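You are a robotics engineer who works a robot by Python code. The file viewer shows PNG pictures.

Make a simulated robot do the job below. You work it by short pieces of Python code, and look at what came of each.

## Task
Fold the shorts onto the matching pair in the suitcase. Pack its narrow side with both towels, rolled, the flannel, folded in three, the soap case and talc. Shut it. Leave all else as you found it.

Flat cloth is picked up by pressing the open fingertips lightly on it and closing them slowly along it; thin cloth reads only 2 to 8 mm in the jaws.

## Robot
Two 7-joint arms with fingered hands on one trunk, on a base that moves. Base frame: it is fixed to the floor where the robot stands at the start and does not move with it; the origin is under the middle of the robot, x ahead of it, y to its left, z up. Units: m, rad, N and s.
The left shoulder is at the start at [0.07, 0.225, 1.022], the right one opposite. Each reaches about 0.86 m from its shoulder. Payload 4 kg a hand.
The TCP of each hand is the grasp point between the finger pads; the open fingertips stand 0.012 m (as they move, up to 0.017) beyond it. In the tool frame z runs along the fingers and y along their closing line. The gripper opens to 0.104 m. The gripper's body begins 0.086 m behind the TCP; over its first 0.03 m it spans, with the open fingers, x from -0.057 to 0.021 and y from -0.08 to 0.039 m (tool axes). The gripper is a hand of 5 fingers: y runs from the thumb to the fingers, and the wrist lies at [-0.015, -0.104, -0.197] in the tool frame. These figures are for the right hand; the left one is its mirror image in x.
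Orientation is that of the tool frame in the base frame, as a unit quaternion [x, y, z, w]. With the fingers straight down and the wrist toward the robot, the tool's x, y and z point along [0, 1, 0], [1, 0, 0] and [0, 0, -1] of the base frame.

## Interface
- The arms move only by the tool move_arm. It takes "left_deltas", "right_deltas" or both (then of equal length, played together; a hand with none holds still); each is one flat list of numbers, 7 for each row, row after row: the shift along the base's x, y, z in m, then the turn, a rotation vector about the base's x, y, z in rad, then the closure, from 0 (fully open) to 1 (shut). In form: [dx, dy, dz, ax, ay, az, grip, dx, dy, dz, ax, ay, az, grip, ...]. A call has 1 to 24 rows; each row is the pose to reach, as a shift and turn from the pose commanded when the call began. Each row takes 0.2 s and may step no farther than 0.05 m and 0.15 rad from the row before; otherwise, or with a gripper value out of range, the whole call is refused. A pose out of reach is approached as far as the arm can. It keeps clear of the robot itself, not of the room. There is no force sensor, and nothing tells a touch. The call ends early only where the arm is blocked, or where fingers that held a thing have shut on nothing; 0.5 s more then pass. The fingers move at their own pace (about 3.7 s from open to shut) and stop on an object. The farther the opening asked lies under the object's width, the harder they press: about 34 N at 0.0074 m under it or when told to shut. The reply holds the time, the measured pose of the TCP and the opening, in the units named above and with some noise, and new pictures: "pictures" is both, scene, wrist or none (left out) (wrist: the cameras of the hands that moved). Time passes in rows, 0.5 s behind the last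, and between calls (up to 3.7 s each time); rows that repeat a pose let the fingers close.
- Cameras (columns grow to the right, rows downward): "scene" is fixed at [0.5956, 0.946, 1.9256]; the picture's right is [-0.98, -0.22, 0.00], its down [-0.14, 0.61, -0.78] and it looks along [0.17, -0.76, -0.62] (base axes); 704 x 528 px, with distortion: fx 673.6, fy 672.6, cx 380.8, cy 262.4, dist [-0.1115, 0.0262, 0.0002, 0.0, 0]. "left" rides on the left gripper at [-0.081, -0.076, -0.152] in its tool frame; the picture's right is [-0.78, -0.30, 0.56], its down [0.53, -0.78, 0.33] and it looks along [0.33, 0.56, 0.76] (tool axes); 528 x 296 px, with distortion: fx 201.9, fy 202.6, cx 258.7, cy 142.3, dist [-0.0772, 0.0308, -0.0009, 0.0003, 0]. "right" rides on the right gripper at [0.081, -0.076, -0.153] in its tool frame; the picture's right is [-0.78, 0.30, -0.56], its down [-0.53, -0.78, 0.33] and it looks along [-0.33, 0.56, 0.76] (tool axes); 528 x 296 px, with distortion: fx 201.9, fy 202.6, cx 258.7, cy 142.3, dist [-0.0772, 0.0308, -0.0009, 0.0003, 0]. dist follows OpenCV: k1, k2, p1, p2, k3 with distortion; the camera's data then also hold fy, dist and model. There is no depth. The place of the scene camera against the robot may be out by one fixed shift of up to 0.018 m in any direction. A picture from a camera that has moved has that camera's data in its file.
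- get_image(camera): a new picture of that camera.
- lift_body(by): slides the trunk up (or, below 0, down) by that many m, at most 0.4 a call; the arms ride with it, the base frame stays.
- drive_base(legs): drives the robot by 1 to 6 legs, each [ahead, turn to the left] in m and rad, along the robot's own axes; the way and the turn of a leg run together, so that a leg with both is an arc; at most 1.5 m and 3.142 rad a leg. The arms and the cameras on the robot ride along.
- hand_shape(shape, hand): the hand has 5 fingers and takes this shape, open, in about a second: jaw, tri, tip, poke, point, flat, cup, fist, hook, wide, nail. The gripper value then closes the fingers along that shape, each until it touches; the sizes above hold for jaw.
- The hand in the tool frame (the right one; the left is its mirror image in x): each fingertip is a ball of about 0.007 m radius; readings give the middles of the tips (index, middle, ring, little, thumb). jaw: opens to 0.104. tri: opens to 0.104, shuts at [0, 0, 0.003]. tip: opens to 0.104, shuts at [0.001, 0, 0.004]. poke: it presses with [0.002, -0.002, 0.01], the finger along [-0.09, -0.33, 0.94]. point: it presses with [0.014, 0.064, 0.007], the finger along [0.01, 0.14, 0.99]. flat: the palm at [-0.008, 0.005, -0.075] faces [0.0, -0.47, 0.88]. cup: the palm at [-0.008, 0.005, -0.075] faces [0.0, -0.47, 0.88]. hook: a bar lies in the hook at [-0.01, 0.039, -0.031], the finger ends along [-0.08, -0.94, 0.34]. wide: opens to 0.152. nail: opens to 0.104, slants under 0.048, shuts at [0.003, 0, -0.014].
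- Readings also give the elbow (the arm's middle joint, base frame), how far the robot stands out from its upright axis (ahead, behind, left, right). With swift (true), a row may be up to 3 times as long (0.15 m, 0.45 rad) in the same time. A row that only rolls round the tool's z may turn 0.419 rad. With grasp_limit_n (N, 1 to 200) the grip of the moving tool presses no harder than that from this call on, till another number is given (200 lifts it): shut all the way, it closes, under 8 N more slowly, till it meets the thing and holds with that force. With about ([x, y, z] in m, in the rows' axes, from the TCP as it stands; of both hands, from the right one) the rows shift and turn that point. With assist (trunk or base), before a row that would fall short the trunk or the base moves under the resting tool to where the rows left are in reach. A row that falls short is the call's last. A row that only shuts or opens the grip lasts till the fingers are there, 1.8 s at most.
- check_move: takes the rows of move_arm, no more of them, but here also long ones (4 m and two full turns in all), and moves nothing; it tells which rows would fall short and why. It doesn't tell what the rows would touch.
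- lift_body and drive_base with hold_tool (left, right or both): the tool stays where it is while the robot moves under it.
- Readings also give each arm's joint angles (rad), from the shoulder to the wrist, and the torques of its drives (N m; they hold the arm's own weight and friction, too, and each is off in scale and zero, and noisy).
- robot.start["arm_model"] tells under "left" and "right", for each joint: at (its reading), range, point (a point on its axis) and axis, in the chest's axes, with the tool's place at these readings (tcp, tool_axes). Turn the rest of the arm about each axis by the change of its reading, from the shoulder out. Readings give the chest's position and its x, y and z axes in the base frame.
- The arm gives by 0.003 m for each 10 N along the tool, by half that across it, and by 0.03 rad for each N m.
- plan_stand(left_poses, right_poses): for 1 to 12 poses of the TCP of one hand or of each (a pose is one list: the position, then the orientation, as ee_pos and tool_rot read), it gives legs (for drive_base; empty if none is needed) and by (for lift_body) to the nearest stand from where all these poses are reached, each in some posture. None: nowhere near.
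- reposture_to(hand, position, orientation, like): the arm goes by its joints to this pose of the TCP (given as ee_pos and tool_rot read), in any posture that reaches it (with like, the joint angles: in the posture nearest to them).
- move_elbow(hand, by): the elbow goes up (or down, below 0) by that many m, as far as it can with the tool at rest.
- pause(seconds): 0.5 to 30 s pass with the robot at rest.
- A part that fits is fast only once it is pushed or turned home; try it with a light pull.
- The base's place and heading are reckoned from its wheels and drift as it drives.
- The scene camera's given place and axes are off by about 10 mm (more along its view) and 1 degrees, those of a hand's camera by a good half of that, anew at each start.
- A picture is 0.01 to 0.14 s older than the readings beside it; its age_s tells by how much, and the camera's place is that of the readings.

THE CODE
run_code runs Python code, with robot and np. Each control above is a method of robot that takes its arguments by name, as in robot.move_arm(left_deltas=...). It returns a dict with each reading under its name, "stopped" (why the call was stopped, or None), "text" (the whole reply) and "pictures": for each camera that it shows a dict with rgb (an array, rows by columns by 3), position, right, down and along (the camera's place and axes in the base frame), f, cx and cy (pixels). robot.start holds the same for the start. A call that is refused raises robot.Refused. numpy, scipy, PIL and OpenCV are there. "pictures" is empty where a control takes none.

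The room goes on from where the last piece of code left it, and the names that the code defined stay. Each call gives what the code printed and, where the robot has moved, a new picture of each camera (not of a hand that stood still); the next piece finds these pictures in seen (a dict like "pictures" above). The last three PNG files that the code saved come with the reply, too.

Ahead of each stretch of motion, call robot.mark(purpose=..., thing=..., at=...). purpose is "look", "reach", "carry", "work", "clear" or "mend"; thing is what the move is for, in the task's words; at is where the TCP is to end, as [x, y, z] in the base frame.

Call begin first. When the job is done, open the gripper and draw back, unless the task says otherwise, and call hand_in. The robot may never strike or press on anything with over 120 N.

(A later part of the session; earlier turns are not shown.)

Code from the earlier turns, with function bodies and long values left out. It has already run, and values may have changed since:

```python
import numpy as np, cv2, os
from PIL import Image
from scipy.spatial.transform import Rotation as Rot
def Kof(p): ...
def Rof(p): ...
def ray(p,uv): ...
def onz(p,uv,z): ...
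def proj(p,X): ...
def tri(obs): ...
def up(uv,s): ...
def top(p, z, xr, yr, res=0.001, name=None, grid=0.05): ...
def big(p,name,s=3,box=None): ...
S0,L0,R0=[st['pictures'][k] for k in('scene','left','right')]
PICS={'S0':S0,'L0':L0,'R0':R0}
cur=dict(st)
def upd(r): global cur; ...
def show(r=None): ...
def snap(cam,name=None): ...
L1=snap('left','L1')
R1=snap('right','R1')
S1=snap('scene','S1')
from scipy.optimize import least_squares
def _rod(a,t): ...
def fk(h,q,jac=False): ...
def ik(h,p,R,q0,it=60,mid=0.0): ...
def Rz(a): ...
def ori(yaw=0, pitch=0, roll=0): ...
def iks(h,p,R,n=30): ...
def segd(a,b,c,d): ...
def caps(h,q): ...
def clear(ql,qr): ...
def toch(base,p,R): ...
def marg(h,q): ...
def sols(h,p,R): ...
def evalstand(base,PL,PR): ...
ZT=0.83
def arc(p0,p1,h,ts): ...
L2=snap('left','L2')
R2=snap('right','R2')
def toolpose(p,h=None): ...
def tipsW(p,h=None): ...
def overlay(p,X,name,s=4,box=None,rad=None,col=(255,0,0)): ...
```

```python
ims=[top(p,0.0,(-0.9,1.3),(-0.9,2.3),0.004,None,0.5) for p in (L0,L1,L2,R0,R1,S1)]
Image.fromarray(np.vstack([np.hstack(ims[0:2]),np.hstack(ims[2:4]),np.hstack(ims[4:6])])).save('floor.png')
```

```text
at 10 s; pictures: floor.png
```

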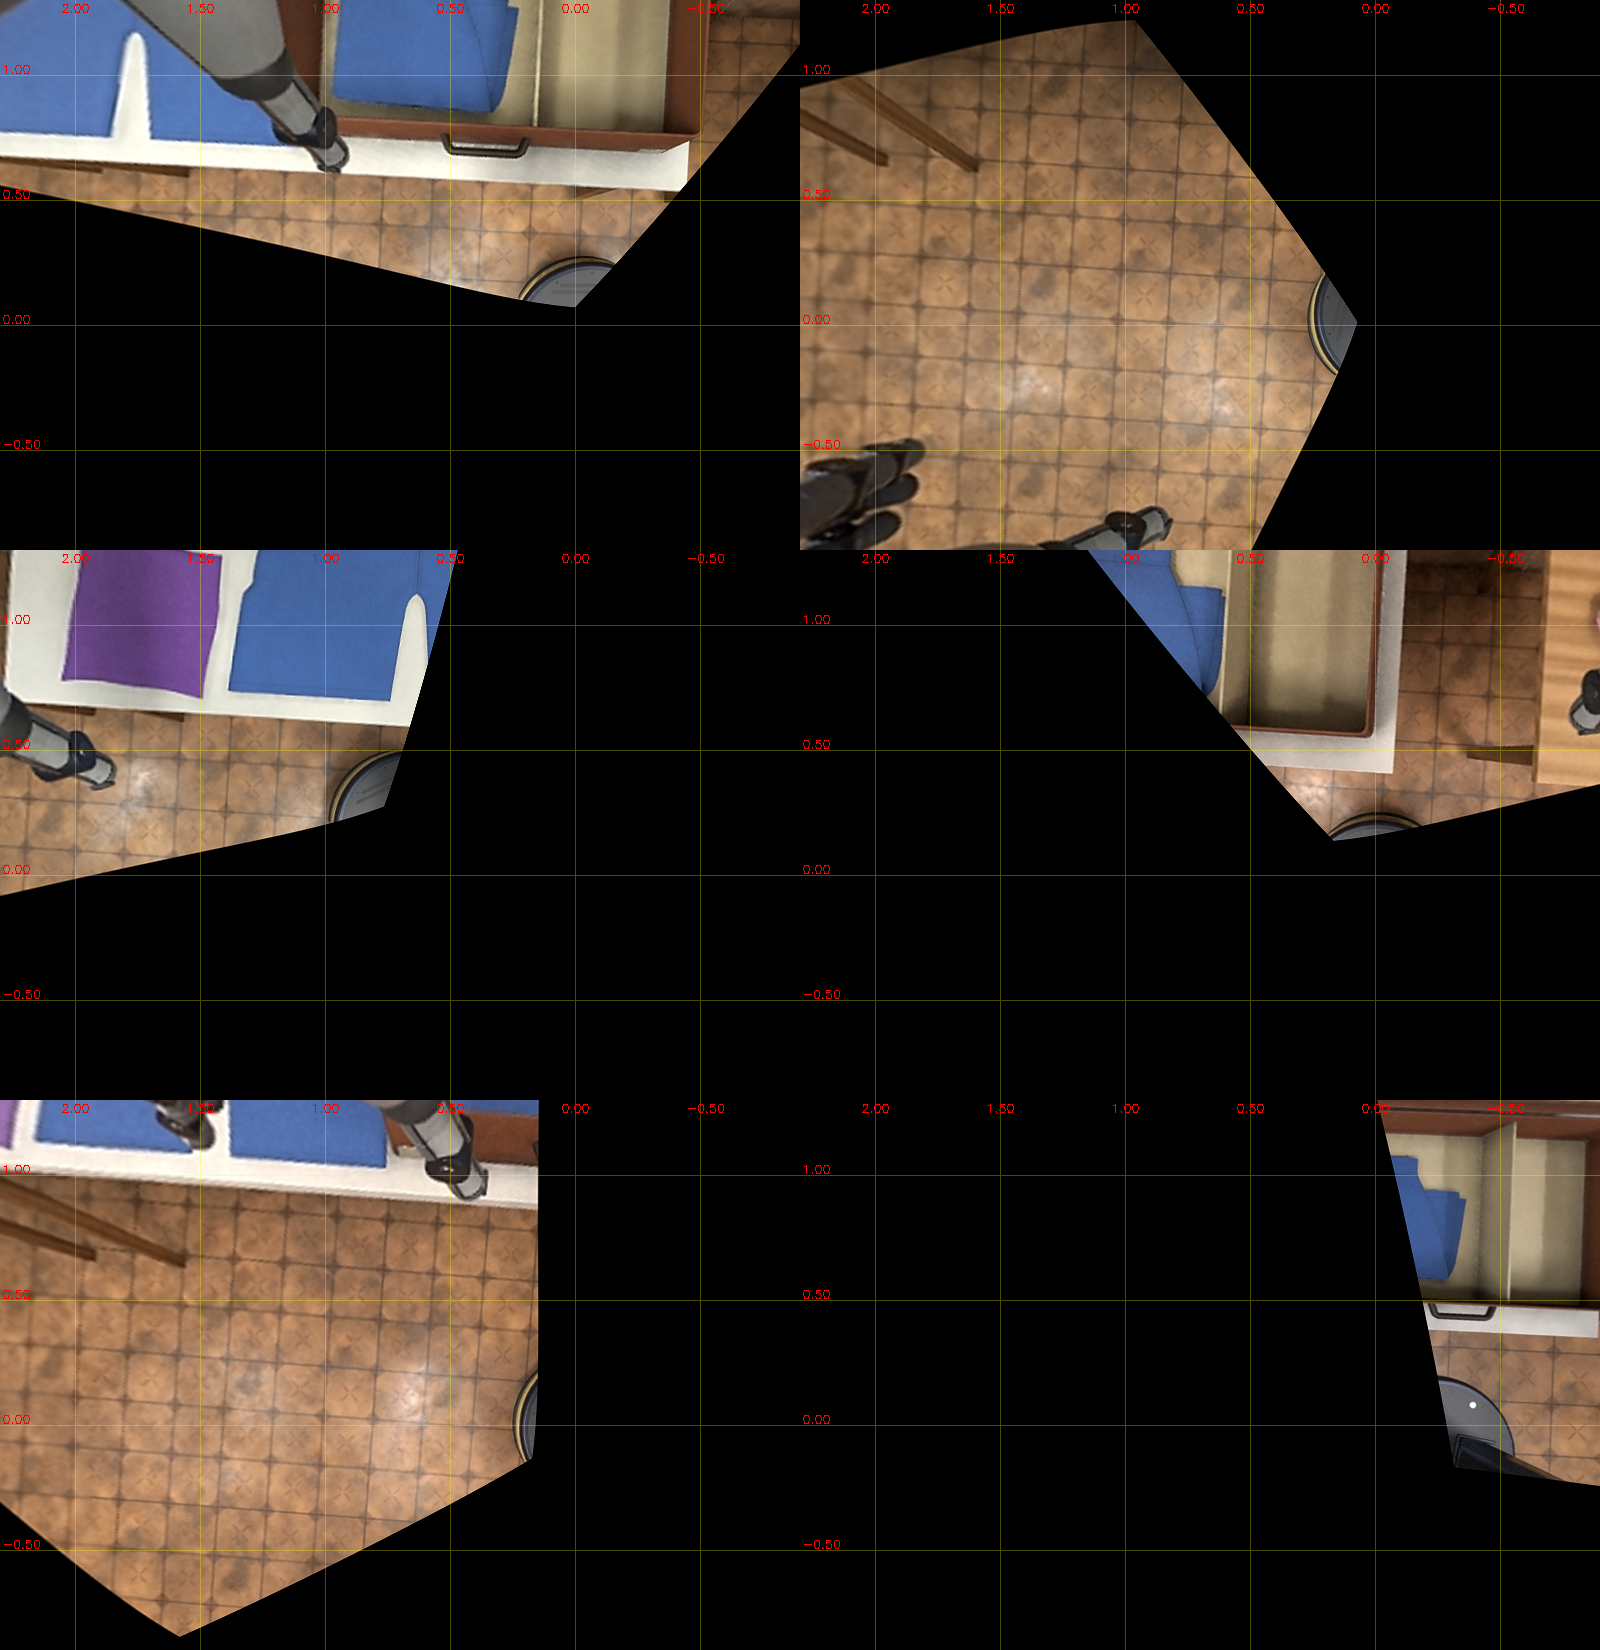

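```python
from scipy import ndimage as ndi
def floor_nodes(p,xr=(-0.9,1.1),yr=(-1.6,2.0),res=0.004,ang=-0.05):
    us=np.arange(xr[0],xr[1],res);vs=np.arange(yr[0],yr[1],res)
    U,V=np.meshgrid(us,vs,indexing='ij');c,s=np.cos(ang),np.sin(ang)
    W=np.c_[(c*U-s*V).ravel(),(s*U+c*V).ravel(),np.zeros(U.size)]
    uv=proj(p,W).astype(np.float32)
    im=cv2.remap(np.ascontiguousarray(p['rgb']),uv[:,0].reshape(U.shape),uv[:,1].reshape(U.shape),cv2.INTER_CUBIC).astype(float)
    g=np.log(im.sum(2)+10)
    sm=ndi.gaussian_filter(im,(1.5,1.5,0))
    ok=(sm[...,0]>1.12*sm[...,1])&(sm[...,1]>1.12*sm[...,2])&(sm[...,0]>45)&(sm[...,0]<1.75*sm[...,1])
    ok=ndi.binary_erosion(ndi.binary_closing(ok,iterations=3),iterations=13)
    a=ndi.gaussian_filter(g,(1.6,8),order=(2,0));b=ndi.gaussian_filter(g,(8,1.6),order=(0,2))
    r=np.sqrt(np.clip(a,0,None)*np.clip(b,0,None))*ok
    mx=(r==ndi.maximum_filter(r,35))&(r>0.004)&ndi.binary_erosion(ok,iterations=2)
    out=[]
    for i,j in zip(*np.nonzero(mx)):
        di=0.5*(a[i-1,j]-a[i+1,j])/(a[i-1,j]-2*a[i,j]+a[i+1,j]);dj=0.5*(b[i,j-1]-b[i,j+1])/(b[i,j-1]-2*b[i,j]+b[i,j+1])
        if abs(di)>1 or abs(dj)>1: continue
        u=us[i]+di*res;v=vs[j]+dj*res
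        out.append((u,v,*proj(p,[c*u-s*v,s*u+c*v,0])[0],r[i,j]))
    return np.array(out).reshape(-1,5)
FN={}
vis=[]
for n in('L0','L1','L2','R0','R1','S1'):
    FN[n]=floor_nodes(PICS[n]);f=FN[n]
    ph=np.angle(np.exp(2j*np.pi*f[:,:2]/0.186).mean(0))/2/np.pi*0.186
    print(n,len(f),ph)
    im=cv2.resize(PICS[n]['rgb'],None,fx=1.5,fy=1.5)
    for x in f: cv2.circle(im,(int(x[2]*1.5),int(x[3]*1.5)),3,(0,255,0),1)
    vis.append(cv2.resize(im,(792,444)))
Image.fromarray(np.vstack([np.hstack(vis[0:2]),np.hstack(vis[2:4]),np.hstack(vis[4:6])])).save('floor.png')
f=FN['L1'];print(np.sort(f[abs(f[:,0]-0.1)<0.09,1]),np.sort(f[abs(f[:,1]-0.8)<0.09,0]))
```

```text
L0 25 [-0.0044  0.0743]
L1 119 [-0.0254 -0.0802]
L2 18 [-0.0031 -0.0763]
R0 25 [-0.0066 -0.0324]
R1 114 [0.0035 0.0881]
S1 36 [-0.0563  0.0007]
[0.428  0.6281 0.7023 0.8286 1.0275 1.2295 1.4282 1.6282 1.7118 1.8293] [-0.6261 -0.4308 -0.4289 -0.3152 -0.2302 -0.0322 -0.0306  0.168   0.282   0.3666  0.3689  0.5706  0.771 ]
at 10 s; pictures: floor.png
```

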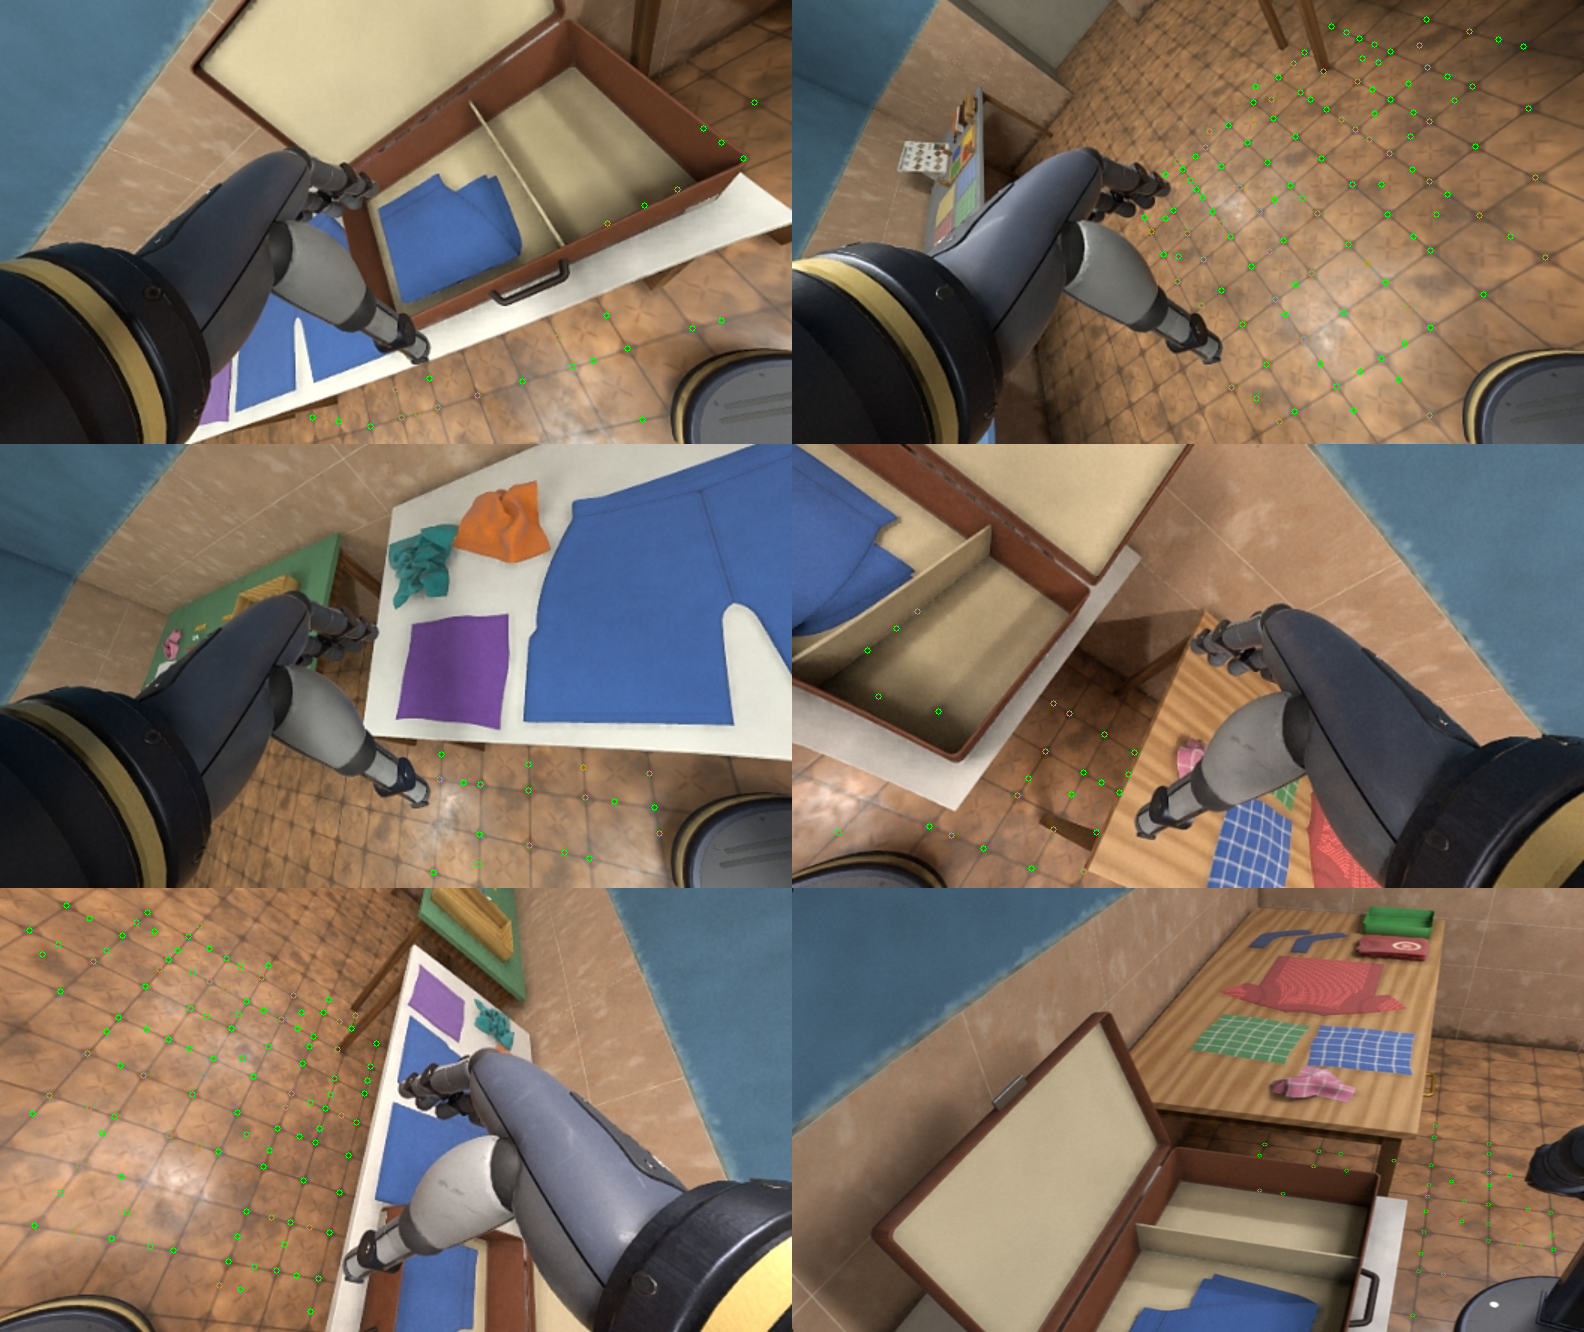

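```python
STAND={'S0':0,'L0':0,'R0':0,'S1':1,'L1':1,'R1':1,'S2':2,'L2':2,'R2':2}
OBS={}   # point -> {pic:uv}
ZREL={}  # point -> height over the table (if known)
def ob(pt,z=None,**k):
    OBS.setdefault(pt,{})
    for n,uv in k.items(): OBS[pt][n]=up(uv,2 if n[0]=='S' else 3)
    if z is not None: ZREL[pt]=z
ob('rimBR',S0=(683,617),L0=(1140,40),R0=(597,287))
ob('floorBR',S0=(692,698),L0=(1147,133),R0=(555,340))
ob('tableFR',0,S0=(1093,742),R0=(328,733))
ob('divtopB',S0=(613,799),L0=(940,203),R0=(397,162))
ob('smp1',S0=(625,997),L0=(877,348),R0=(213,150))
ob('smp2',S0=(751,919),L0=(992,351),R0=(240,265))
ob('smp0',L0=(757,417),R1=(955,723))
ob('woodc',S0=(1113,583),R0=(592,850))
ob('waistL',0.003,L2=(1148,114),R2=(572,339))
ob('hemLi',0.003,L2=(1466,561),R2=(135,740),L0=(591,779))
ob('hemRi',0.003,R2=(187,819),L0=(626,763),R1=(787,428))
ob('hemLo',0.003,L2=(1048,554),L0=(470,824),R1=(820,257))
ob('flBR',0.003,L2=(1016,340),R2=(279,298),R1=(918,308))
ob('flBL',0.003,L2=(824,360),R2=(168,85),R1=(930,227))
ob('flFR',0.003,L2=(1000,570),R1=(817,233),L0=(458,843))
ob('flFL',0.003,L2=(792,550),R1=(840,152))
ob('tableBL',0,L2=(787,127),R2=(525,3),R1=(1058,291))
ob('band',0.003,L2=(1403,95),R2=(612,501))
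ob('or1',None,L2=(1100,210),R2=(465,329))
ob('or2',None,L2=(1073,74),R2=(594,266))
TIPS={'L1':[(0,(467,250)),(1,(391,309)),(2,(301,347)),(4,(695,1015))],'R1':[(0,(500,240)),(1,(580,298)),(2,(674,340)),(4,(258,1078))]}
TIPS={n:[(i,up(uv,7)+((180,90) if n=='L1' else (200,100))) for i,uv in v] for n,v in TIPS.items()}
def assign(n):
    f=FN[n];f=f[f[:,4]>0.004]
    if len(f)==0: return np.zeros((0,4))
    d=f[:,:2]-[-0.03,0.028]
    w=f[:,4:5]**2
    ph=np.angle((w*np.exp(2j*np.pi*d/0.2)).sum(0))/2/np.pi*0.2
    ij=np.round((d-ph)/0.2);ok=np.abs(d-ph-ij*0.2).max(1)<0.025
    print(n,ph,ok.sum())
    return np.c_[ij,f[:,2:4]][ok]
GR={n:assign(n) for n in FN}
MOUNT={c:np.zeros(6) for c in('left','right','scene')};SC={}
def basexy(p): return np.array([*p['state']['chest position'][:2],0])
def fixcam(p,m=None,s=None):
    m=MOUNT[p['cam']] if m is None else m
    R=Rof(p);U,_,V=np.linalg.svd(R);R=U@V
    pos=np.array(p['position'])+m[3:]@R;R=Rot.from_rotvec(m[:3]).as_matrix().T@R
    if s is not None and p['cam']!='scene':
        Q=Rz(s[2]);b=basexy(p);pos=Q@(pos-b)+b+[s[0],s[1],0];R=R@Q.T
    o=dict(p);o.update(position=pos,right=R[0],down=R[1],along=R[2]);return o
def BA(ref=2,verbose=True):
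    global MOUNT,SC,PT,ZT,GRID
    pts=[k for k in OBS if len(OBS[k])>=2 or k in ZREL];stands=sorted(set(STAND.values())-{ref})
    X0=[]
    for k in pts:
        o=[(PICS[n],uv) for n,uv in OBS[k].items()]
        X0.append(onz(*o[0],ZT) if k in ZREL else tri(o)[0])
    x0=np.r_[np.zeros(18),np.zeros(3*len(stands)),-0.03,0.028,-0.05,ZT,np.ravel(X0)]
    n0=18+3*len(stands)
    byp={}
    for i,k in enumerate(pts):
        for n,uv in OBS[k].items(): byp.setdefault(n,[]).append((i,uv))
    names=sorted(set(byp)|set(GR)|set(TIPS))
    def un(x):
        M={c:x[6*i:6*i+6] for i,c in enumerate(('left','right','scene'))}
        S={s:x[18+3*i:21+3*i] for i,s in enumerate(stands)};S[ref]=np.zeros(3)
        return M,S,x[n0:n0+3],x[n0+3],x[n0+4:].reshape(-1,3)
    def res(x,det=False):
        M,S,G,zt,X=un(x);r=[];D={}
        for n in names:
            p=PICS[n];c=fixcam(p,M[p['cam']],S[STAND[n]])
            if n in byp:
                e=proj(c,X[[i for i,_ in byp[n]]])-np.array([uv for _,uv in byp[n]]);r.append(e.ravel()/0.6);D[n]={pts[i]:np.round(a,1).tolist() for (i,_),a in zip(byp[n],e) if np.abs(a).max()>1.2}
            if n in GR and len(GR[n]):
                g=GR[n];W=np.c_[G[0]+0.2*g[:,0],G[1]+0.2*g[:,1],np.zeros(len(g))]@Rz(G[2]).T
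                e=proj(c,W)-g[:,2:];r.append(e.ravel()/0.7);D[n+'g']=np.median(np.abs(e))
            if n in TIPS:
                c0=fixcam(p,M[p['cam']]);T=tipsW(p)
                e=np.array([(proj(c0,T[i])[0]-uv)/(2 if i==4 else 1.0) for i,uv in TIPS[n]]);r.append(e.ravel());D[n+'t']=np.round(e,1).tolist()
        for c in M: r.append(M[c]/(np.r_[[0.012]*3,[0.006]*3]*(2 if c=='scene' else 1)))
        for s in stands: r.append(S[s]/[0.03,0.03,0.04])
        r.append([(X[i,2]-zt-ZREL[k])/0.001 for i,k in enumerate(pts) if k in ZREL])
        return D if det else np.concatenate(r)
    s=least_squares(res,x0,loss='soft_l1',f_scale=1.5,x_scale=0.01)
    MOUNT,SC,GRID,ZT,X=un(s.x);PT=dict(zip(pts,X))
    cov=np.linalg.inv(s.jac.T@s.jac);sd=np.sqrt(np.diag(cov))
    if verbose:
        for i,c in enumerate(MOUNT):print(c,MOUNT[c],sd[6*i:6*i+6])
        print(SC,GRID,'ZT',ZT,sd[n0+3]);print({k:v for k,v in res(s.x,True).items() if not(isinstance(v,dict) and not v)})
        for k in PT:print(k,PT[k])
def C(n): 
    p=PICS[n];return fixcam(p,None,SC.get(STAND[n]))
BA()
```

```text
L0 [-0.0062 -0.0361] 10
L1 [0.0044 0.0004] 67
L2 [ 0.0143 -0.0193] 9
R0 [-0.0326 -0.0426] 11
R1 [ 0.0219 -0.0239] 56
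S1 [-0.0442  0.0584] 12
left [-0.0059 -0.0079  0.0099  0.0045  0.0043 -0.0143] [0.0027 0.0018 0.0028 0.001  0.0009 0.0016]
right [ 0.01   -0.0171  0.002   0.0016 -0.0023 -0.0005] [0.0026 0.0019 0.0028 0.0008 0.0008 0.0016]
scene [ 0.0581  0.0185 -0.0043 -0.0242  0.1191  0.0644] [0.0027 0.0045 0.0054 0.0052 0.0056 0.0115]
{0: array([-0.0027,  0.0029, -0.012 ]), 1: array([-0.0004,  0.0035,  0.0004]), 2: array([0., 0., 0.])} [-0.0613  0.0188 -0.0664] ZT 0.8024972972204558 0.0020705174002401657
{'L0': {'rimBR': [-0.3, -1.8], 'floorBR': [0.3, -3.1], 'smp1': [2.0, -0.4]}, 'L0g': np.float64(0.2022403517046385), 'L1g': np.float64(0.10303138603956086), 'L1t': [[-0.3, 1.2], [0.4, 0.3], [0.2, 0.9], [-1.5, -1.8]], 'L2g': np.float64(0.13640166343172666), 'R0': {'rimBR': [-1.5, 1.6], 'tableFR': [8.4, -0.4], 'divtopB': [-3.6, 0.7], 'smp1': [-2.7, 0.4], 'woodc': [0.4, -1.4]}, 'R0g': np.float64(0.17970904459093617), 'R1g': np.float64(0.08791843691916057), 'R1t': [[0.0, -0.1], [0.2, 0.4], [0.5, 0.9], [0.9, -1.7]], 'S0': {'tableFR': [1.0, 5.1], 'woodc': [2.5, 0.1]}, 'S1g': np.float64(1.6899033561614658)}
rimBR [ 0.8946 -0.037   0.9351]
floorBR [ 0.8839 -0.0281  0.8333]
tableFR [ 0.4649 -0.072   0.8033]
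divtopB [0.9017 0.1904 0.9091]
smp1 [0.8518 0.3342 0.8288]
smp2 [0.7642 0.236  0.834 ]
smp0 [0.9023 0.5385 0.8017]
woodc [ 0.4503 -0.2909  0.8626]
waistL [1.0588 1.0874 0.8058]
hemLi [0.5666 0.9617 0.8049]
hemRi [0.5621 0.8901 0.8054]
hemLo [0.5851 1.2419 0.8055]
flBR [0.818  1.2528 0.8054]
flBL [0.8517 1.4976 0.8055]
flFR [0.5716 1.2877 0.8052]
flFL [0.604  1.5347 0.8055]
tableBL [1.321  1.5886 0.8025]
band [0.9761 0.9007 0.8054]
or1 [0.9534 1.1508 0.8067]
or2 [1.1196 1.1495 0.8456]
at 10 s; pictures: none, as the robot has not moved
```

```python
SOBS={k:{n:uv for n,uv in v.items() if n[0]=='S'} for k,v in OBS.items()}
for k in OBS: OBS[k]={n:uv for n,uv in OBS[k].items() if n[0]!='S'}
GRS=GR.pop('S1')
BA()
```

```text
left [-0.0049 -0.0054  0.008   0.0033  0.0047 -0.0118] [0.0026 0.0017 0.0027 0.0009 0.0008 0.0015]
right [ 0.0098 -0.0154  0.0021  0.0018 -0.0022  0.0007] [0.0026 0.0018 0.0027 0.0008 0.0008 0.0016]
scene [ 0. -0.  0.  0.  0. -0.] [0.024 0.024 0.024 0.012 0.012 0.012]
{0: array([-0.0048,  0.0058, -0.0147]), 1: array([-0.0039,  0.0007, -0.0008]), 2: array([0., 0., 0.])} [-0.0613  0.0169 -0.0678] ZT 0.7981823211947329 0.0020504343703693817
{'L0g': np.float64(0.2719448601507679), 'L1g': np.float64(0.07561880911476493), 'L1t': [[0.2, 0.8], [0.7, -0.0], [0.4, 0.7], [-1.0, -1.2]], 'L2g': np.float64(0.13066786569888222), 'R0': {'rimBR': [-0.3, 1.9]}, 'R0g': np.float64(0.09191716757595714), 'R1g': np.float64(0.08605273178775974), 'R1t': [[-0.4, -0.3], [-0.2, 0.3], [0.3, 0.8], [0.6, -1.3]]}
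rimBR [ 0.9061 -0.0412  0.9198]
floorBR [ 0.8934 -0.0301  0.8104]
tableFR [ 0.4565 -0.0552  0.7982]
divtopB [0.9201 0.1902 0.8938]
smp1 [0.8719 0.3452 0.8041]
smp2 [0.7659 0.2374 0.828 ]
smp0 [0.8961 0.5347 0.8073]
waistL [1.0632 1.0877 0.8014]
hemLi [0.5681 0.9616 0.8009]
hemRi [0.5633 0.8897 0.8014]
hemLo [0.5873 1.243  0.8012]
flBR [0.8209 1.2539 0.8012]
flBL [0.8547 1.4997 0.8012]
flFR [0.5737 1.289  0.8009]
flFL [0.606  1.5367 0.8013]
tableBL [1.327  1.5914 0.7982]
band [0.9802 0.8998 0.8012]
or1 [0.9568 1.1513 0.8027]
or2 [1.1241 1.1502 0.8417]
at 10 s; pictures: none, as the robot has not moved
```

```python
ZT=0.799
a=top(C('R2'),ZT+0.002,(0.45,1.35),(0.4,1.65),0.001,'tR.png',0.05)
a=top(C('L0'),ZT+0.012,(0.4,1.15),(-0.15,1.3),0.001,'tL.png',0.05)
print('hemRo',onz(C('R1'),up((750,623),3),ZT+.002))
print('waistR',onz(C('R2'),up((743,609),3),ZT+.002),'crotch',onz(C('R2'),up((416,623),3),ZT+.002))
print('case FL rim',onz(C('R1'),up((765,642),3),0.92),'FR',tri([(C('L0'),up((1497,318),3)),(C('R0'),up((332,635),3))]))
print('lid',onz(C('L0'),up((385,137),3),1.27))
big(R2,'crop.png',10,(240,170,340,296))
```

```text
hemRo [0.5438 0.6101 0.801 ]
waistR [1.0333 0.6995 0.801 ] crotch [0.7516 0.9127 0.801 ]
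case FL rim [0.4965 0.5712 0.92  ] FR (array([ 0.5239, -0.0203,  0.9118]), array([0.0043, 0.0043]))
lid [1.1836 0.633  1.27  ]
at 10 s; pictures: tR.png, tL.png, crop.png
```

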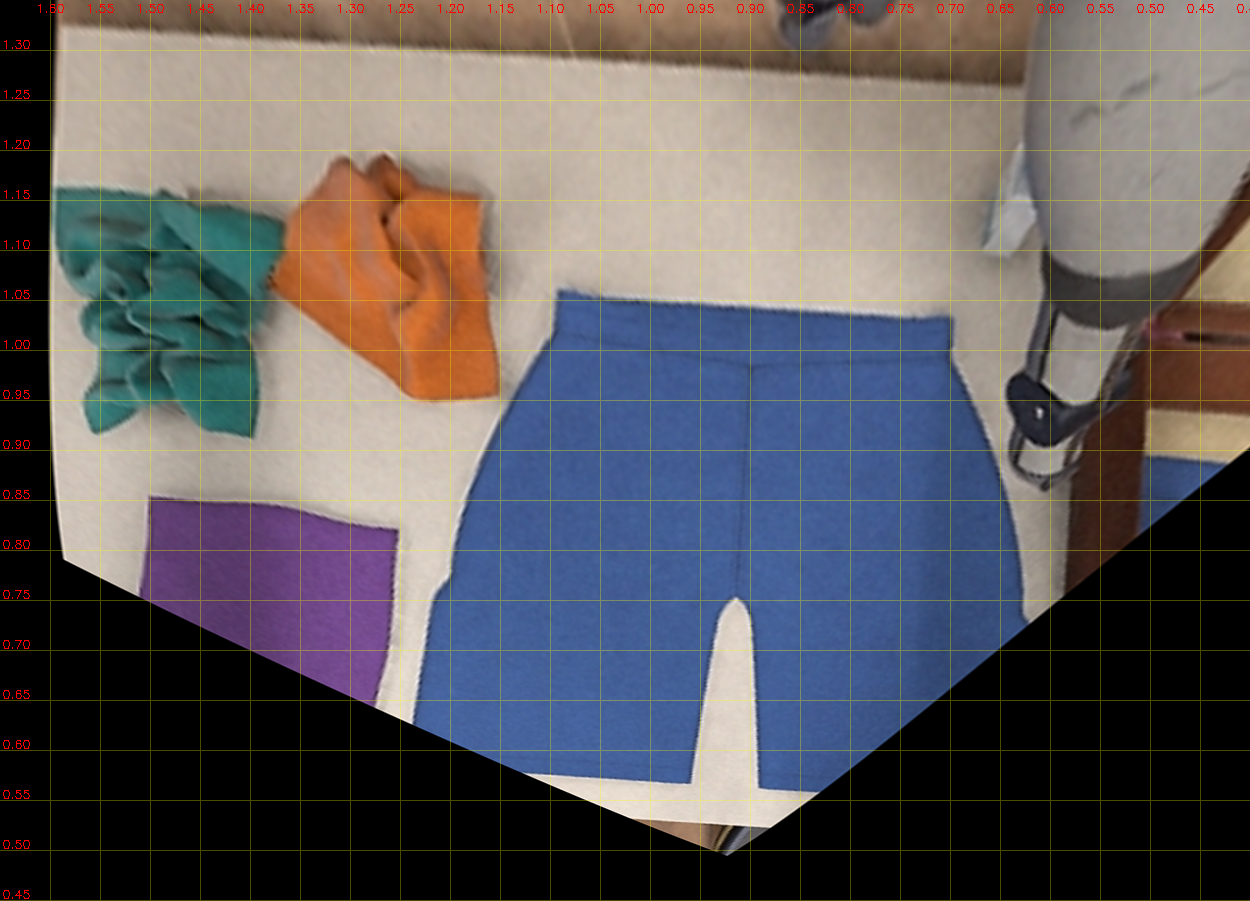

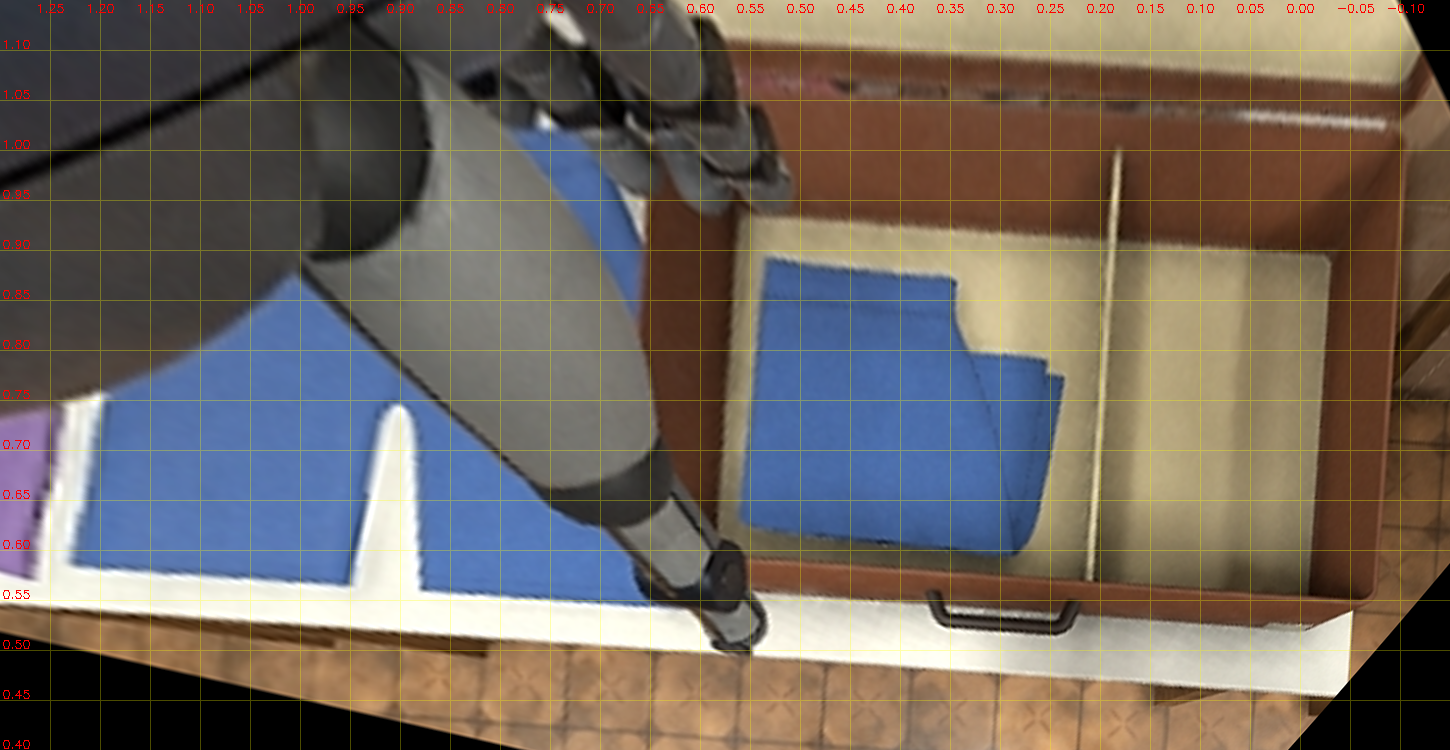

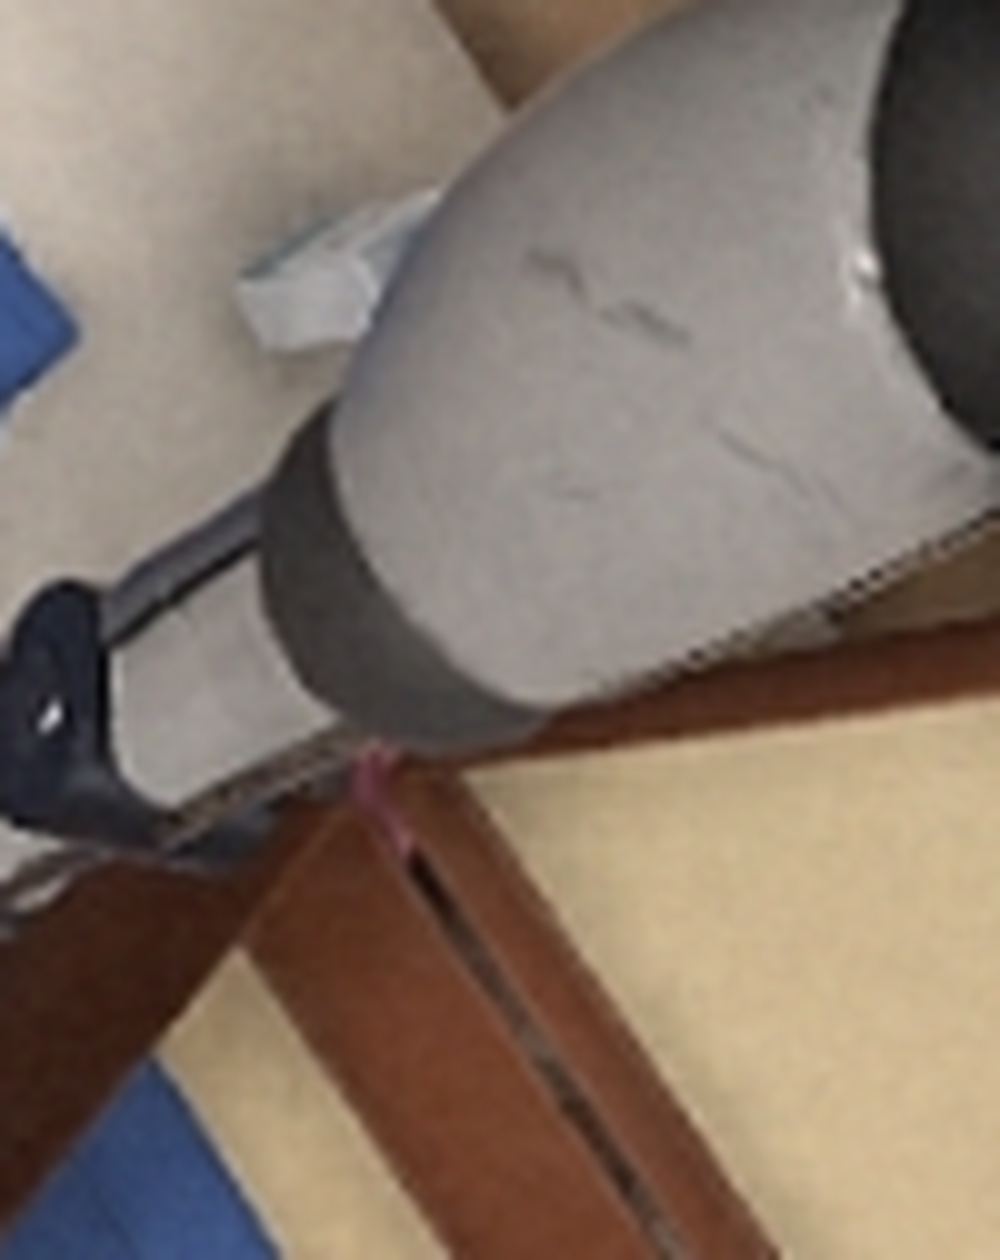

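```python
def baseof(z=None):
    c=cur['chest position'];ax=np.array(cur['chest axes']);return (c[0],c[1],np.arctan2(ax[0][1],ax[0][0]),c[2] if z is None else z)
def elb(h,q,base):
    P=fk(h,q)[2];return (Rz(base[2])@P[[3,5]].T).T+[base[0],base[1],base[3]]
for bz in(1.022,1.1,1.16):
  base=baseof(bz);print('bz',bz)
  for h,p,os_ in(('right',(1.04,1.055,0.81),[(86,0,-30),(86,0,-40),(70,0,-25),(70,0,-35),(60,0,-25),(60,10,-25),(50,10,-15)]),('right',(1.01,0.74,0.82),[(86,0,-15),(86,0,-25),(70,0,-15),(60,0,0)]),('left',(0.607,1.20,0.81),[(-95,0,0),(-80,0,0)]),('left',(0.57,0.65,0.82),[(-85,0,0),(-85,20,0),(-70,20,0)])):
    for o in os_:
        s=sols(h,*toch(base,p,ori(*o)))
        if s:
            q=max(s,key=lambda q:marg(h,q));print(h,p,o,q.round(2),elb(h,q,base).round(2).tolist())
        else: print(h,p,o,None)
```

```text
bz 1.022
right (1.04, 1.055, 0.81) (86, 0, -30) None
right (1.04, 1.055, 0.81) (86, 0, -40) None
right (1.04, 1.055, 0.81) (70, 0, -25) None
right (1.04, 1.055, 0.81) (70, 0, -35) None
right (1.04, 1.055, 0.81) (60, 0, -25) None
right (1.04, 1.055, 0.81) (60, 10, -25) None
right (1.04, 1.055, 0.81) (50, 10, -15) None
right (1.01, 0.74, 0.82) (86, 0, -15) [ 1.33  0.66 -0.99  0.84  1.56 -1.2  -1.11] [[0.69, 0.5, 0.97], [0.97, 0.64, 1.01]]
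right (1.01, 0.74, 0.82) (86, 0, -25) [ 1.28  0.77 -1.05  1.08  1.49 -1.02 -1.03] [[0.68, 0.46, 0.96], [0.93, 0.64, 1.01]]
right (1.01, 0.74, 0.82) (70, 0, -15) [ 1.29  0.71 -1.    1.02  1.35 -1.1  -0.68] [[0.69, 0.48, 0.96], [0.94, 0.65, 1.01]]
right (1.01, 0.74, 0.82) (60, 0, 0) [ 1.6   0.68 -1.66  0.79  1.99 -0.98 -0.61] [[0.7, 0.5, 1.03], [0.97, 0.64, 1.02]]
left (0.607, 1.2, 0.81) (-95, 0, 0) [ 1.6   0.74 -1.69  1.12  2.27 -1.6  -1.74] [[0.32, 1.26, 1.03], [0.63, 1.3, 1.01]]
left (0.607, 1.2, 0.81) (-80, 0, 0) [ 1.62  0.83 -1.7   1.24  2.28 -1.42 -1.51] [[0.3, 1.27, 1.03], [0.6, 1.31, 1.01]]
left (0.57, 0.65, 0.82) (-85, 0, 0) [ 1.67 -0.1  -1.67  1.72  1.75 -0.81 -0.15] [[0.5, 1.05, 1.05], [0.58, 0.76, 1.02]]
left (0.57, 0.65, 0.82) (-85, 20, 0) [ 1.55  0.07 -1.71  1.83  1.8  -0.47 -0.35] [[0.48, 1.11, 1.01], [0.57, 0.82, 0.97]]
left (0.57, 0.65, 0.82) (-70, 20, 0) [ 1.09  0.07 -1.35  1.98  1.05 -0.93  0.15] [[0.44, 1.09, 0.87], [0.53, 0.81, 0.97]]
bz 1.1
right (1.04, 1.055, 0.81) (86, 0, -30) None
right (1.04, 1.055, 0.81) (86, 0, -40) None
right (1.04, 1.055, 0.81) (70, 0, -25) None
right (1.04, 1.055, 0.81) (70, 0, -35) None
right (1.04, 1.055, 0.81) (60, 0, -25) None
right (1.04, 1.055, 0.81) (60, 10, -25) None
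right (1.04, 1.055, 0.81) (50, 10, -15) None
right (1.01, 0.74, 0.82) (86, 0, -15) [ 1.42  0.68 -1.57  0.78  2.06 -0.9  -1.26] [[0.69, 0.5, 1.06], [0.97, 0.64, 1.01]]
right (1.01, 0.74, 0.82) (86, 0, -25) [ 1.18  0.75 -1.13  1.03  1.55 -0.86 -1.11] [[0.68, 0.47, 1.01], [0.93, 0.64, 1.01]]
right (1.01, 0.74, 0.82) (70, 0, -15) [ 1.19  0.69 -1.06  0.98  1.38 -0.95 -0.73] [[0.68, 0.48, 1.01], [0.94, 0.65, 1.01]]
right (1.01, 0.74, 0.82) (60, 0, 0) [ 1.43  0.65 -1.58  0.74  1.97 -0.89 -0.69] [[0.69, 0.51, 1.06], [0.97, 0.64, 1.02]]
left (0.607, 1.2, 0.81) (-95, 0, 0) [ 1.48  0.71 -1.73  1.07  2.25 -1.5  -1.84] [[0.33, 1.26, 1.07], [0.63, 1.3, 1.01]]
left (0.607, 1.2, 0.81) (-80, 0, 0) [ 1.43  0.81 -1.63  1.2   2.2  -1.35 -1.58] [[0.3, 1.27, 1.06], [0.6, 1.31, 1.01]]
left (0.57, 0.65, 0.82) (-85, 0, 0) [ 1.11 -0.1  -1.43  1.69  1.27 -1.16 -0.23] [[0.47, 1.04, 0.96], [0.58, 0.76, 1.02]]
left (0.57, 0.65, 0.82) (-85, 20, 0) [ 1.11  0.09 -1.53  1.76  1.48 -0.7  -0.43] [[0.44, 1.1, 0.95], [0.57, 0.82, 0.97]]
left (0.57, 0.65, 0.82) (-70, 20, 0) [ 1.02  0.12 -1.51  1.91  0.96 -0.74  0.11] [[0.43, 1.1, 0.93], [0.53, 0.81, 0.97]]
bz 1.16
right (1.04, 1.055, 0.81) (86, 0, -30) None
right (1.04, 1.055, 0.81) (86, 0, -40) None
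right (1.04, 1.055, 0.81) (70, 0, -25) None
right (1.04, 1.055, 0.81) (70, 0, -35) None
right (1.04, 1.055, 0.81) (60, 0, -25) None
right (1.04, 1.055, 0.81) (60, 10, -25) None
right (1.04, 1.055, 0.81) (50, 10, -15) None
right (1.01, 0.74, 0.82) (86, 0, -15) [ 1.35  0.61 -1.65  0.66  2.2  -0.82 -1.4 ] [[0.69, 0.52, 1.1], [0.97, 0.64, 1.01]]
right (1.01, 0.74, 0.82) (86, 0, -25) [ 1.12  0.71 -1.19  0.94  1.63 -0.74 -1.21] [[0.67, 0.48, 1.05], [0.93, 0.64, 1.01]]
right (1.01, 0.74, 0.82) (70, 0, -15) [ 1.12  0.65 -1.11  0.89  1.44 -0.83 -0.81] [[0.68, 0.49, 1.05], [0.94, 0.65, 1.01]]
right (1.01, 0.74, 0.82) (60, 0, 0) [ 1.35  0.58 -1.65  0.61  2.11 -0.8  -0.83] [[0.69, 0.53, 1.1], [0.97, 0.64, 1.02]]
left (0.607, 1.2, 0.81) (-95, 0, 0) [ 1.38  0.66 -1.74  0.98  2.25 -1.43 -1.93] [[0.34, 1.25, 1.11], [0.63, 1.3, 1.01]]
left (0.607, 1.2, 0.81) (-80, 0, 0) [ 1.33  0.77 -1.64  1.11  2.19 -1.28 -1.68] [[0.31, 1.26, 1.1], [0.6, 1.31, 1.01]]
left (0.57, 0.65, 0.82) (-85, 0, 0) [ 1.05 -0.09 -1.54  1.62  1.23 -1.04 -0.29] [[0.46, 1.04, 1.0], [0.58, 0.76, 1.02]]
left (0.57, 0.65, 0.82) (-85, 20, 0) [ 1.1   0.08 -1.69  1.67  1.56 -0.54 -0.56] [[0.44, 1.1, 1.01], [0.57, 0.82, 0.97]]
left (0.57, 0.65, 0.82) (-70, 20, 0) [ 0.99  0.13 -1.64  1.82  0.91 -0.59  0.08] [[0.42, 1.1, 0.98], [0.53, 0.81, 0.97]]
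at 10 s; pictures: none, as the robot has not moved
```

```python
def step(base,legs):
    x,y,th,z=base
    for d,a in legs:
        c=d if abs(a)<1e-6 else d*np.sin(a/2)/(a/2)
        x+=c*np.cos(th+a/2);y+=c*np.sin(th+a/2);th+=a
    return (x,y,th,z)
res=[]
for d in(0.06,0.08,0.10,0.12):
  for a in(-0.1,0,0.1,0.2,0.3):
    for bz in(1.06,1.12,1.18):
      base=step(baseof(bz),[(d,a)])
      for yr,ro in((86,-30),(75,-25),(75,-15),(65,-20)):
        PL=[((0.607,1.20,0.81),ori(-92)),((0.57,0.655,0.82),ori(-85,15,0)),((0.59,0.93,1.06),ori(-88,0,0))]
        PR=[((1.04,1.055,0.81),ori(yr,0,ro)),((1.01,0.74,0.82),ori(75,0,-10)),((1.025,0.9,0.97),ori(yr,0,ro))]
        w,det=evalstand(base,PL,PR)
        if w>-9: res.append((round(float(w),3),d,a,bz,yr,ro,round(det[0][2][3],2)))
for r in sorted(res,reverse=True)[:25]:print(r)
```

```text
(0.126, 0.1, 0, 1.12, 86, -30, np.float64(0.68))
(0.126, 0.1, 0, 1.12, 75, -25, np.float64(0.6))
(0.123, 0.1, 0, 1.12, 65, -20, np.float64(0.49))
(0.117, 0.08, 0, 1.06, 86, -30, np.float64(0.55))
(0.117, 0.08, 0, 1.06, 75, -25, np.float64(0.43))
(0.112, 0.12, 0, 1.12, 86, -30, np.float64(0.86))
(0.112, 0.12, 0, 1.12, 75, -15, np.float64(0.61))
(0.112, 0.12, 0, 1.12, 75, -25, np.float64(0.81))
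(0.112, 0.12, 0, 1.12, 65, -20, np.float64(0.74))
(0.11, 0.1, 0, 1.18, 86, -30, np.float64(0.45))
(0.109, 0.1, 0, 1.06, 86, -30, np.float64(0.78))
(0.109, 0.1, 0, 1.06, 75, -15, np.float64(0.43))
(0.109, 0.1, 0, 1.06, 75, -25, np.float64(0.71))
(0.109, 0.1, 0, 1.06, 65, -20, np.float64(0.62))
(0.107, 0.12, -0.1, 1.06, 86, -30, np.float64(0.73))
(0.107, 0.12, -0.1, 1.06, 75, -25, np.float64(0.64))
(0.103, 0.08, 0.1, 1.18, 86, -30, np.float64(0.52))
(0.103, 0.08, 0.1, 1.18, 75, -25, np.float64(0.43))
(0.103, 0.06, 0.1, 1.12, 86, -30, np.float64(0.46))
(0.102, 0.08, 0, 1.12, 86, -30, np.float64(0.37))
(0.101, 0.1, 0.1, 1.18, 86, -30, np.float64(0.75))
(0.101, 0.1, 0.1, 1.18, 75, -15, np.float64(0.45))
(0.101, 0.1, 0.1, 1.18, 75, -25, np.float64(0.7))
(0.101, 0.1, 0.1, 1.18, 65, -20, np.float64(0.63))
(0.1, 0.08, 0.1, 1.12, 86, -30, np.float64(0.72))
at 10 s; pictures: none, as the robot has not moved
```

```python
from scipy.spatial.transform import Slerp
from scipy.interpolate import PchipInterpolator
CMD={};GRIP={'left':0.,'right':0.}
def meas(h): return np.array(cur[h+'_ee_pos']),Rot.from_quat(cur[h+'_tool_rot']).as_matrix()
def sync(*hs):
    for h in hs or('left','right'): CMD[h]=meas(h)
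def G(op): return float(np.clip(1-op/0.104,0,1))
def dense(h,wps,n=400):
    # wps: list of (pos,R or None,grip or None)
    P=[CMD[h][0]];Rs=[CMD[h][1]];g=[GRIP[h]]
    for w in wps:
        w=list(w)+[None]*(3-len(w))
        P.append(P[-1] if w[0] is None else np.array(w[0],float));Rs.append(Rs[-1] if w[1] is None else w[1]);g.append(g[-1] if w[2] is None else w[2])
    return np.array(P),Rot.from_matrix(np.array(Rs)),np.array(g)
def plan(L=None,R=None,v=0.045,w=0.135,ease=True,nmin=1,smooth=True,gv=0.055):
    H={h:dense(h,x) for h,x in(('left',L),('right',R)) if x is not None}
    m=len(next(iter(H.values()))[0])
    d=np.zeros(m-1)
    for P,Rs,g in H.values():
        assert len(P)==m
        d=np.maximum(d,np.maximum.reduce([np.linalg.norm(np.diff(P,axis=0),axis=1)/v,(Rs[1:]*Rs[:-1].inv()).magnitude()/w,np.abs(np.diff(g))/gv]))
    k=np.r_[0,np.cumsum(np.maximum(d,1e-3))]
    F={h:((PchipInterpolator(k,P) if smooth and m>2 else (lambda s,P=P:np.c_[[np.interp(s,k,P[:,i]) for i in range(3)]].T)),Slerp(k,Rs),g) for h,(P,Rs,g) in H.items()}
    s=np.linspace(0,k[-1],600);c=np.zeros(599)
    for f,sl,g in F.values():
        rr=sl(s);c=np.maximum(c,np.maximum.reduce([np.linalg.norm(np.diff(f(s),axis=0),axis=1)/v,(rr[1:]*rr[:-1].inv()).magnitude()/w,np.abs(np.diff(np.interp(s,k,g)))/gv]))
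    c=np.r_[0,np.cumsum(c+1e-9)]
    n=max(nmin,int(np.ceil(c[-1]+(1 if ease and c[-1]>2 else 0))))
    wt=np.ones(n)
    if ease and n>2: wt[0]=wt[-1]=0.5
    u=np.cumsum(wt)/wt.sum();si=np.clip(np.interp(u*c[-1],c,s),0,k[-1])
    return {h:[(p,r,gg) for p,r,gg in zip(f(si),sl(si).as_matrix(),np.interp(si,k,g))] for h,(f,sl,g) in F.items()}
def rowsof(h,seq):
    p0,R0=CMD[h];return [float(x) for p,R,g in seq for x in(*(p-p0),*Rot.from_matrix(R@R0.T).as_rotvec(),min(1,max(0,g)))]
def run(T,**kw):
    n=len(next(iter(T.values())));k=int(np.ceil(n/24));edges=np.linspace(0,n,k+1).round().astype(int)
    for a,b in zip(edges[:-1],edges[1:]):
        r=upd(robot.move_arm(**{h+'_deltas':rowsof(h,s[a:b]) for h,s in T.items()},**kw))
        for h,s in T.items(): CMD[h]=s[b-1][:2];GRIP[h]=s[b-1][2]
        err={h:np.linalg.norm(meas(h)[0]-CMD[h][0]) for h in T}
        if r['stopped'] or max(err.values())>0.015:
            print('STOP',r['stopped'],err,r['text'][:600]);sync(*T);return False
    return True
def go(L=None,R=None,kw={},**k): return run(plan(L,R,**k),**kw)
def chk(L=None,R=None,**k):
    T=plan(L,R,**k);n=len(next(iter(T.values())));idx=np.unique(np.linspace(0,n-1,min(n,24)).round().astype(int))
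    r=robot.check_move(**{h+'_deltas':rowsof(h,[s[i] for i in idx]) for h,s in T.items()});print(n,'rows:',r['text'][:700]);return r
def stat(*hs):
    for h in hs or('left','right'):
        p,R=meas(h);print(h,'pos',p,'err',((p-CMD[h][0])*1e3).round(1),'rot',(Rot.from_matrix(R@CMD[h][1].T).as_rotvec()).round(3),'open',cur[h+'_opening'],'q',cur[h+'_joint angles'],'tq',cur[h+'_joint torques'],'elb',cur[h+'_elbow'])
    print('t',cur['time'],'chest',cur['chest position'])
def tips(h):
    p,R=meas(h);return np.array(cur[h+'_fingertips'])@R.T+p
NOW=[3]
def shot(cam,name):
    p=snap(cam,name);STAND[name]=NOW[0];return C(name)
def quat(R): return Rot.from_matrix(R).as_quat().tolist()
robot.mark(purpose='reach',thing='shorts',at=[0.607,1.20,0.90])
upd(robot.lift_body(by=0.09));r=upd(robot.drive_base(legs=[[0.10,0]]));sync();stat();print(r['stopped'],cur['robot x, y, heading'])
shot('left','L3');shot('right','R3');big(PICS['R3'],'R.png')
base=baseof()
for q in sols('right',*toch(base,(1.02,1.045,0.92),ori(82,0,-27))): print(q,elb('right',q,base))
chk(L=[((0.607,1.20,0.90),ori(-92),G(0.046))])
```

```text
left pos [0.6129 1.2854 1.3524] err [0. 0. 0.] rot [0. 0. 0.] open 0.1037 q [2.623, 0.763, -1.805, 1.145, 1.817, -1.74, 0.375] tq [11.56, -6.14, 5.1, -0.14, -0.07, 0.77, 0.24] elb [0.294, 1.254, 1.329]
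right pos [0.8812 0.8917 1.4016] err [0. 0. 0.] rot [0. 0. 0.] open 0.1037 q [2.41, 0.073, -1.363, 0.393, -1.702, 1.834, -2.819] tq [13.4, 0.18, 1.58, 1.14, -0.26, -1.1, 0.03] elb [0.659, 0.686, 1.361]
t 13.4 chest [0.2998, 0.772, 1.1122]
None [0.3011, 0.7716, 0.44]
[ 1.3848  0.2127 -1.1835  0.932   1.0406 -0.9713 -0.458 ] [[0.7722 0.688  1.0593]
 [0.93   0.9521 1.1025]]
[ 1.6584  0.2335 -1.8075  0.9332  1.5207 -0.6986 -0.3476] [[0.777  0.6837 1.1361]
 [0.9299 0.9521 1.1025]]
[ 1.6504  0.2353 -1.7891  0.933   1.5051 -0.7071 -0.3485] [[0.7772 0.6833 1.1338]
 [0.9299 0.9521 1.1025]]
17 rows: every row is in reach
left fingertips at the last pose, as now bent (base frame): [[0.6, 1.143, 0.897], [0.617, 1.141, 0.896], [0.634, 1.139, 0.9], [0.649, 1.142, 0.919], [0.61, 1.259, 0.898]]
at 13 s; pictures: scene, right, left, R.png
```

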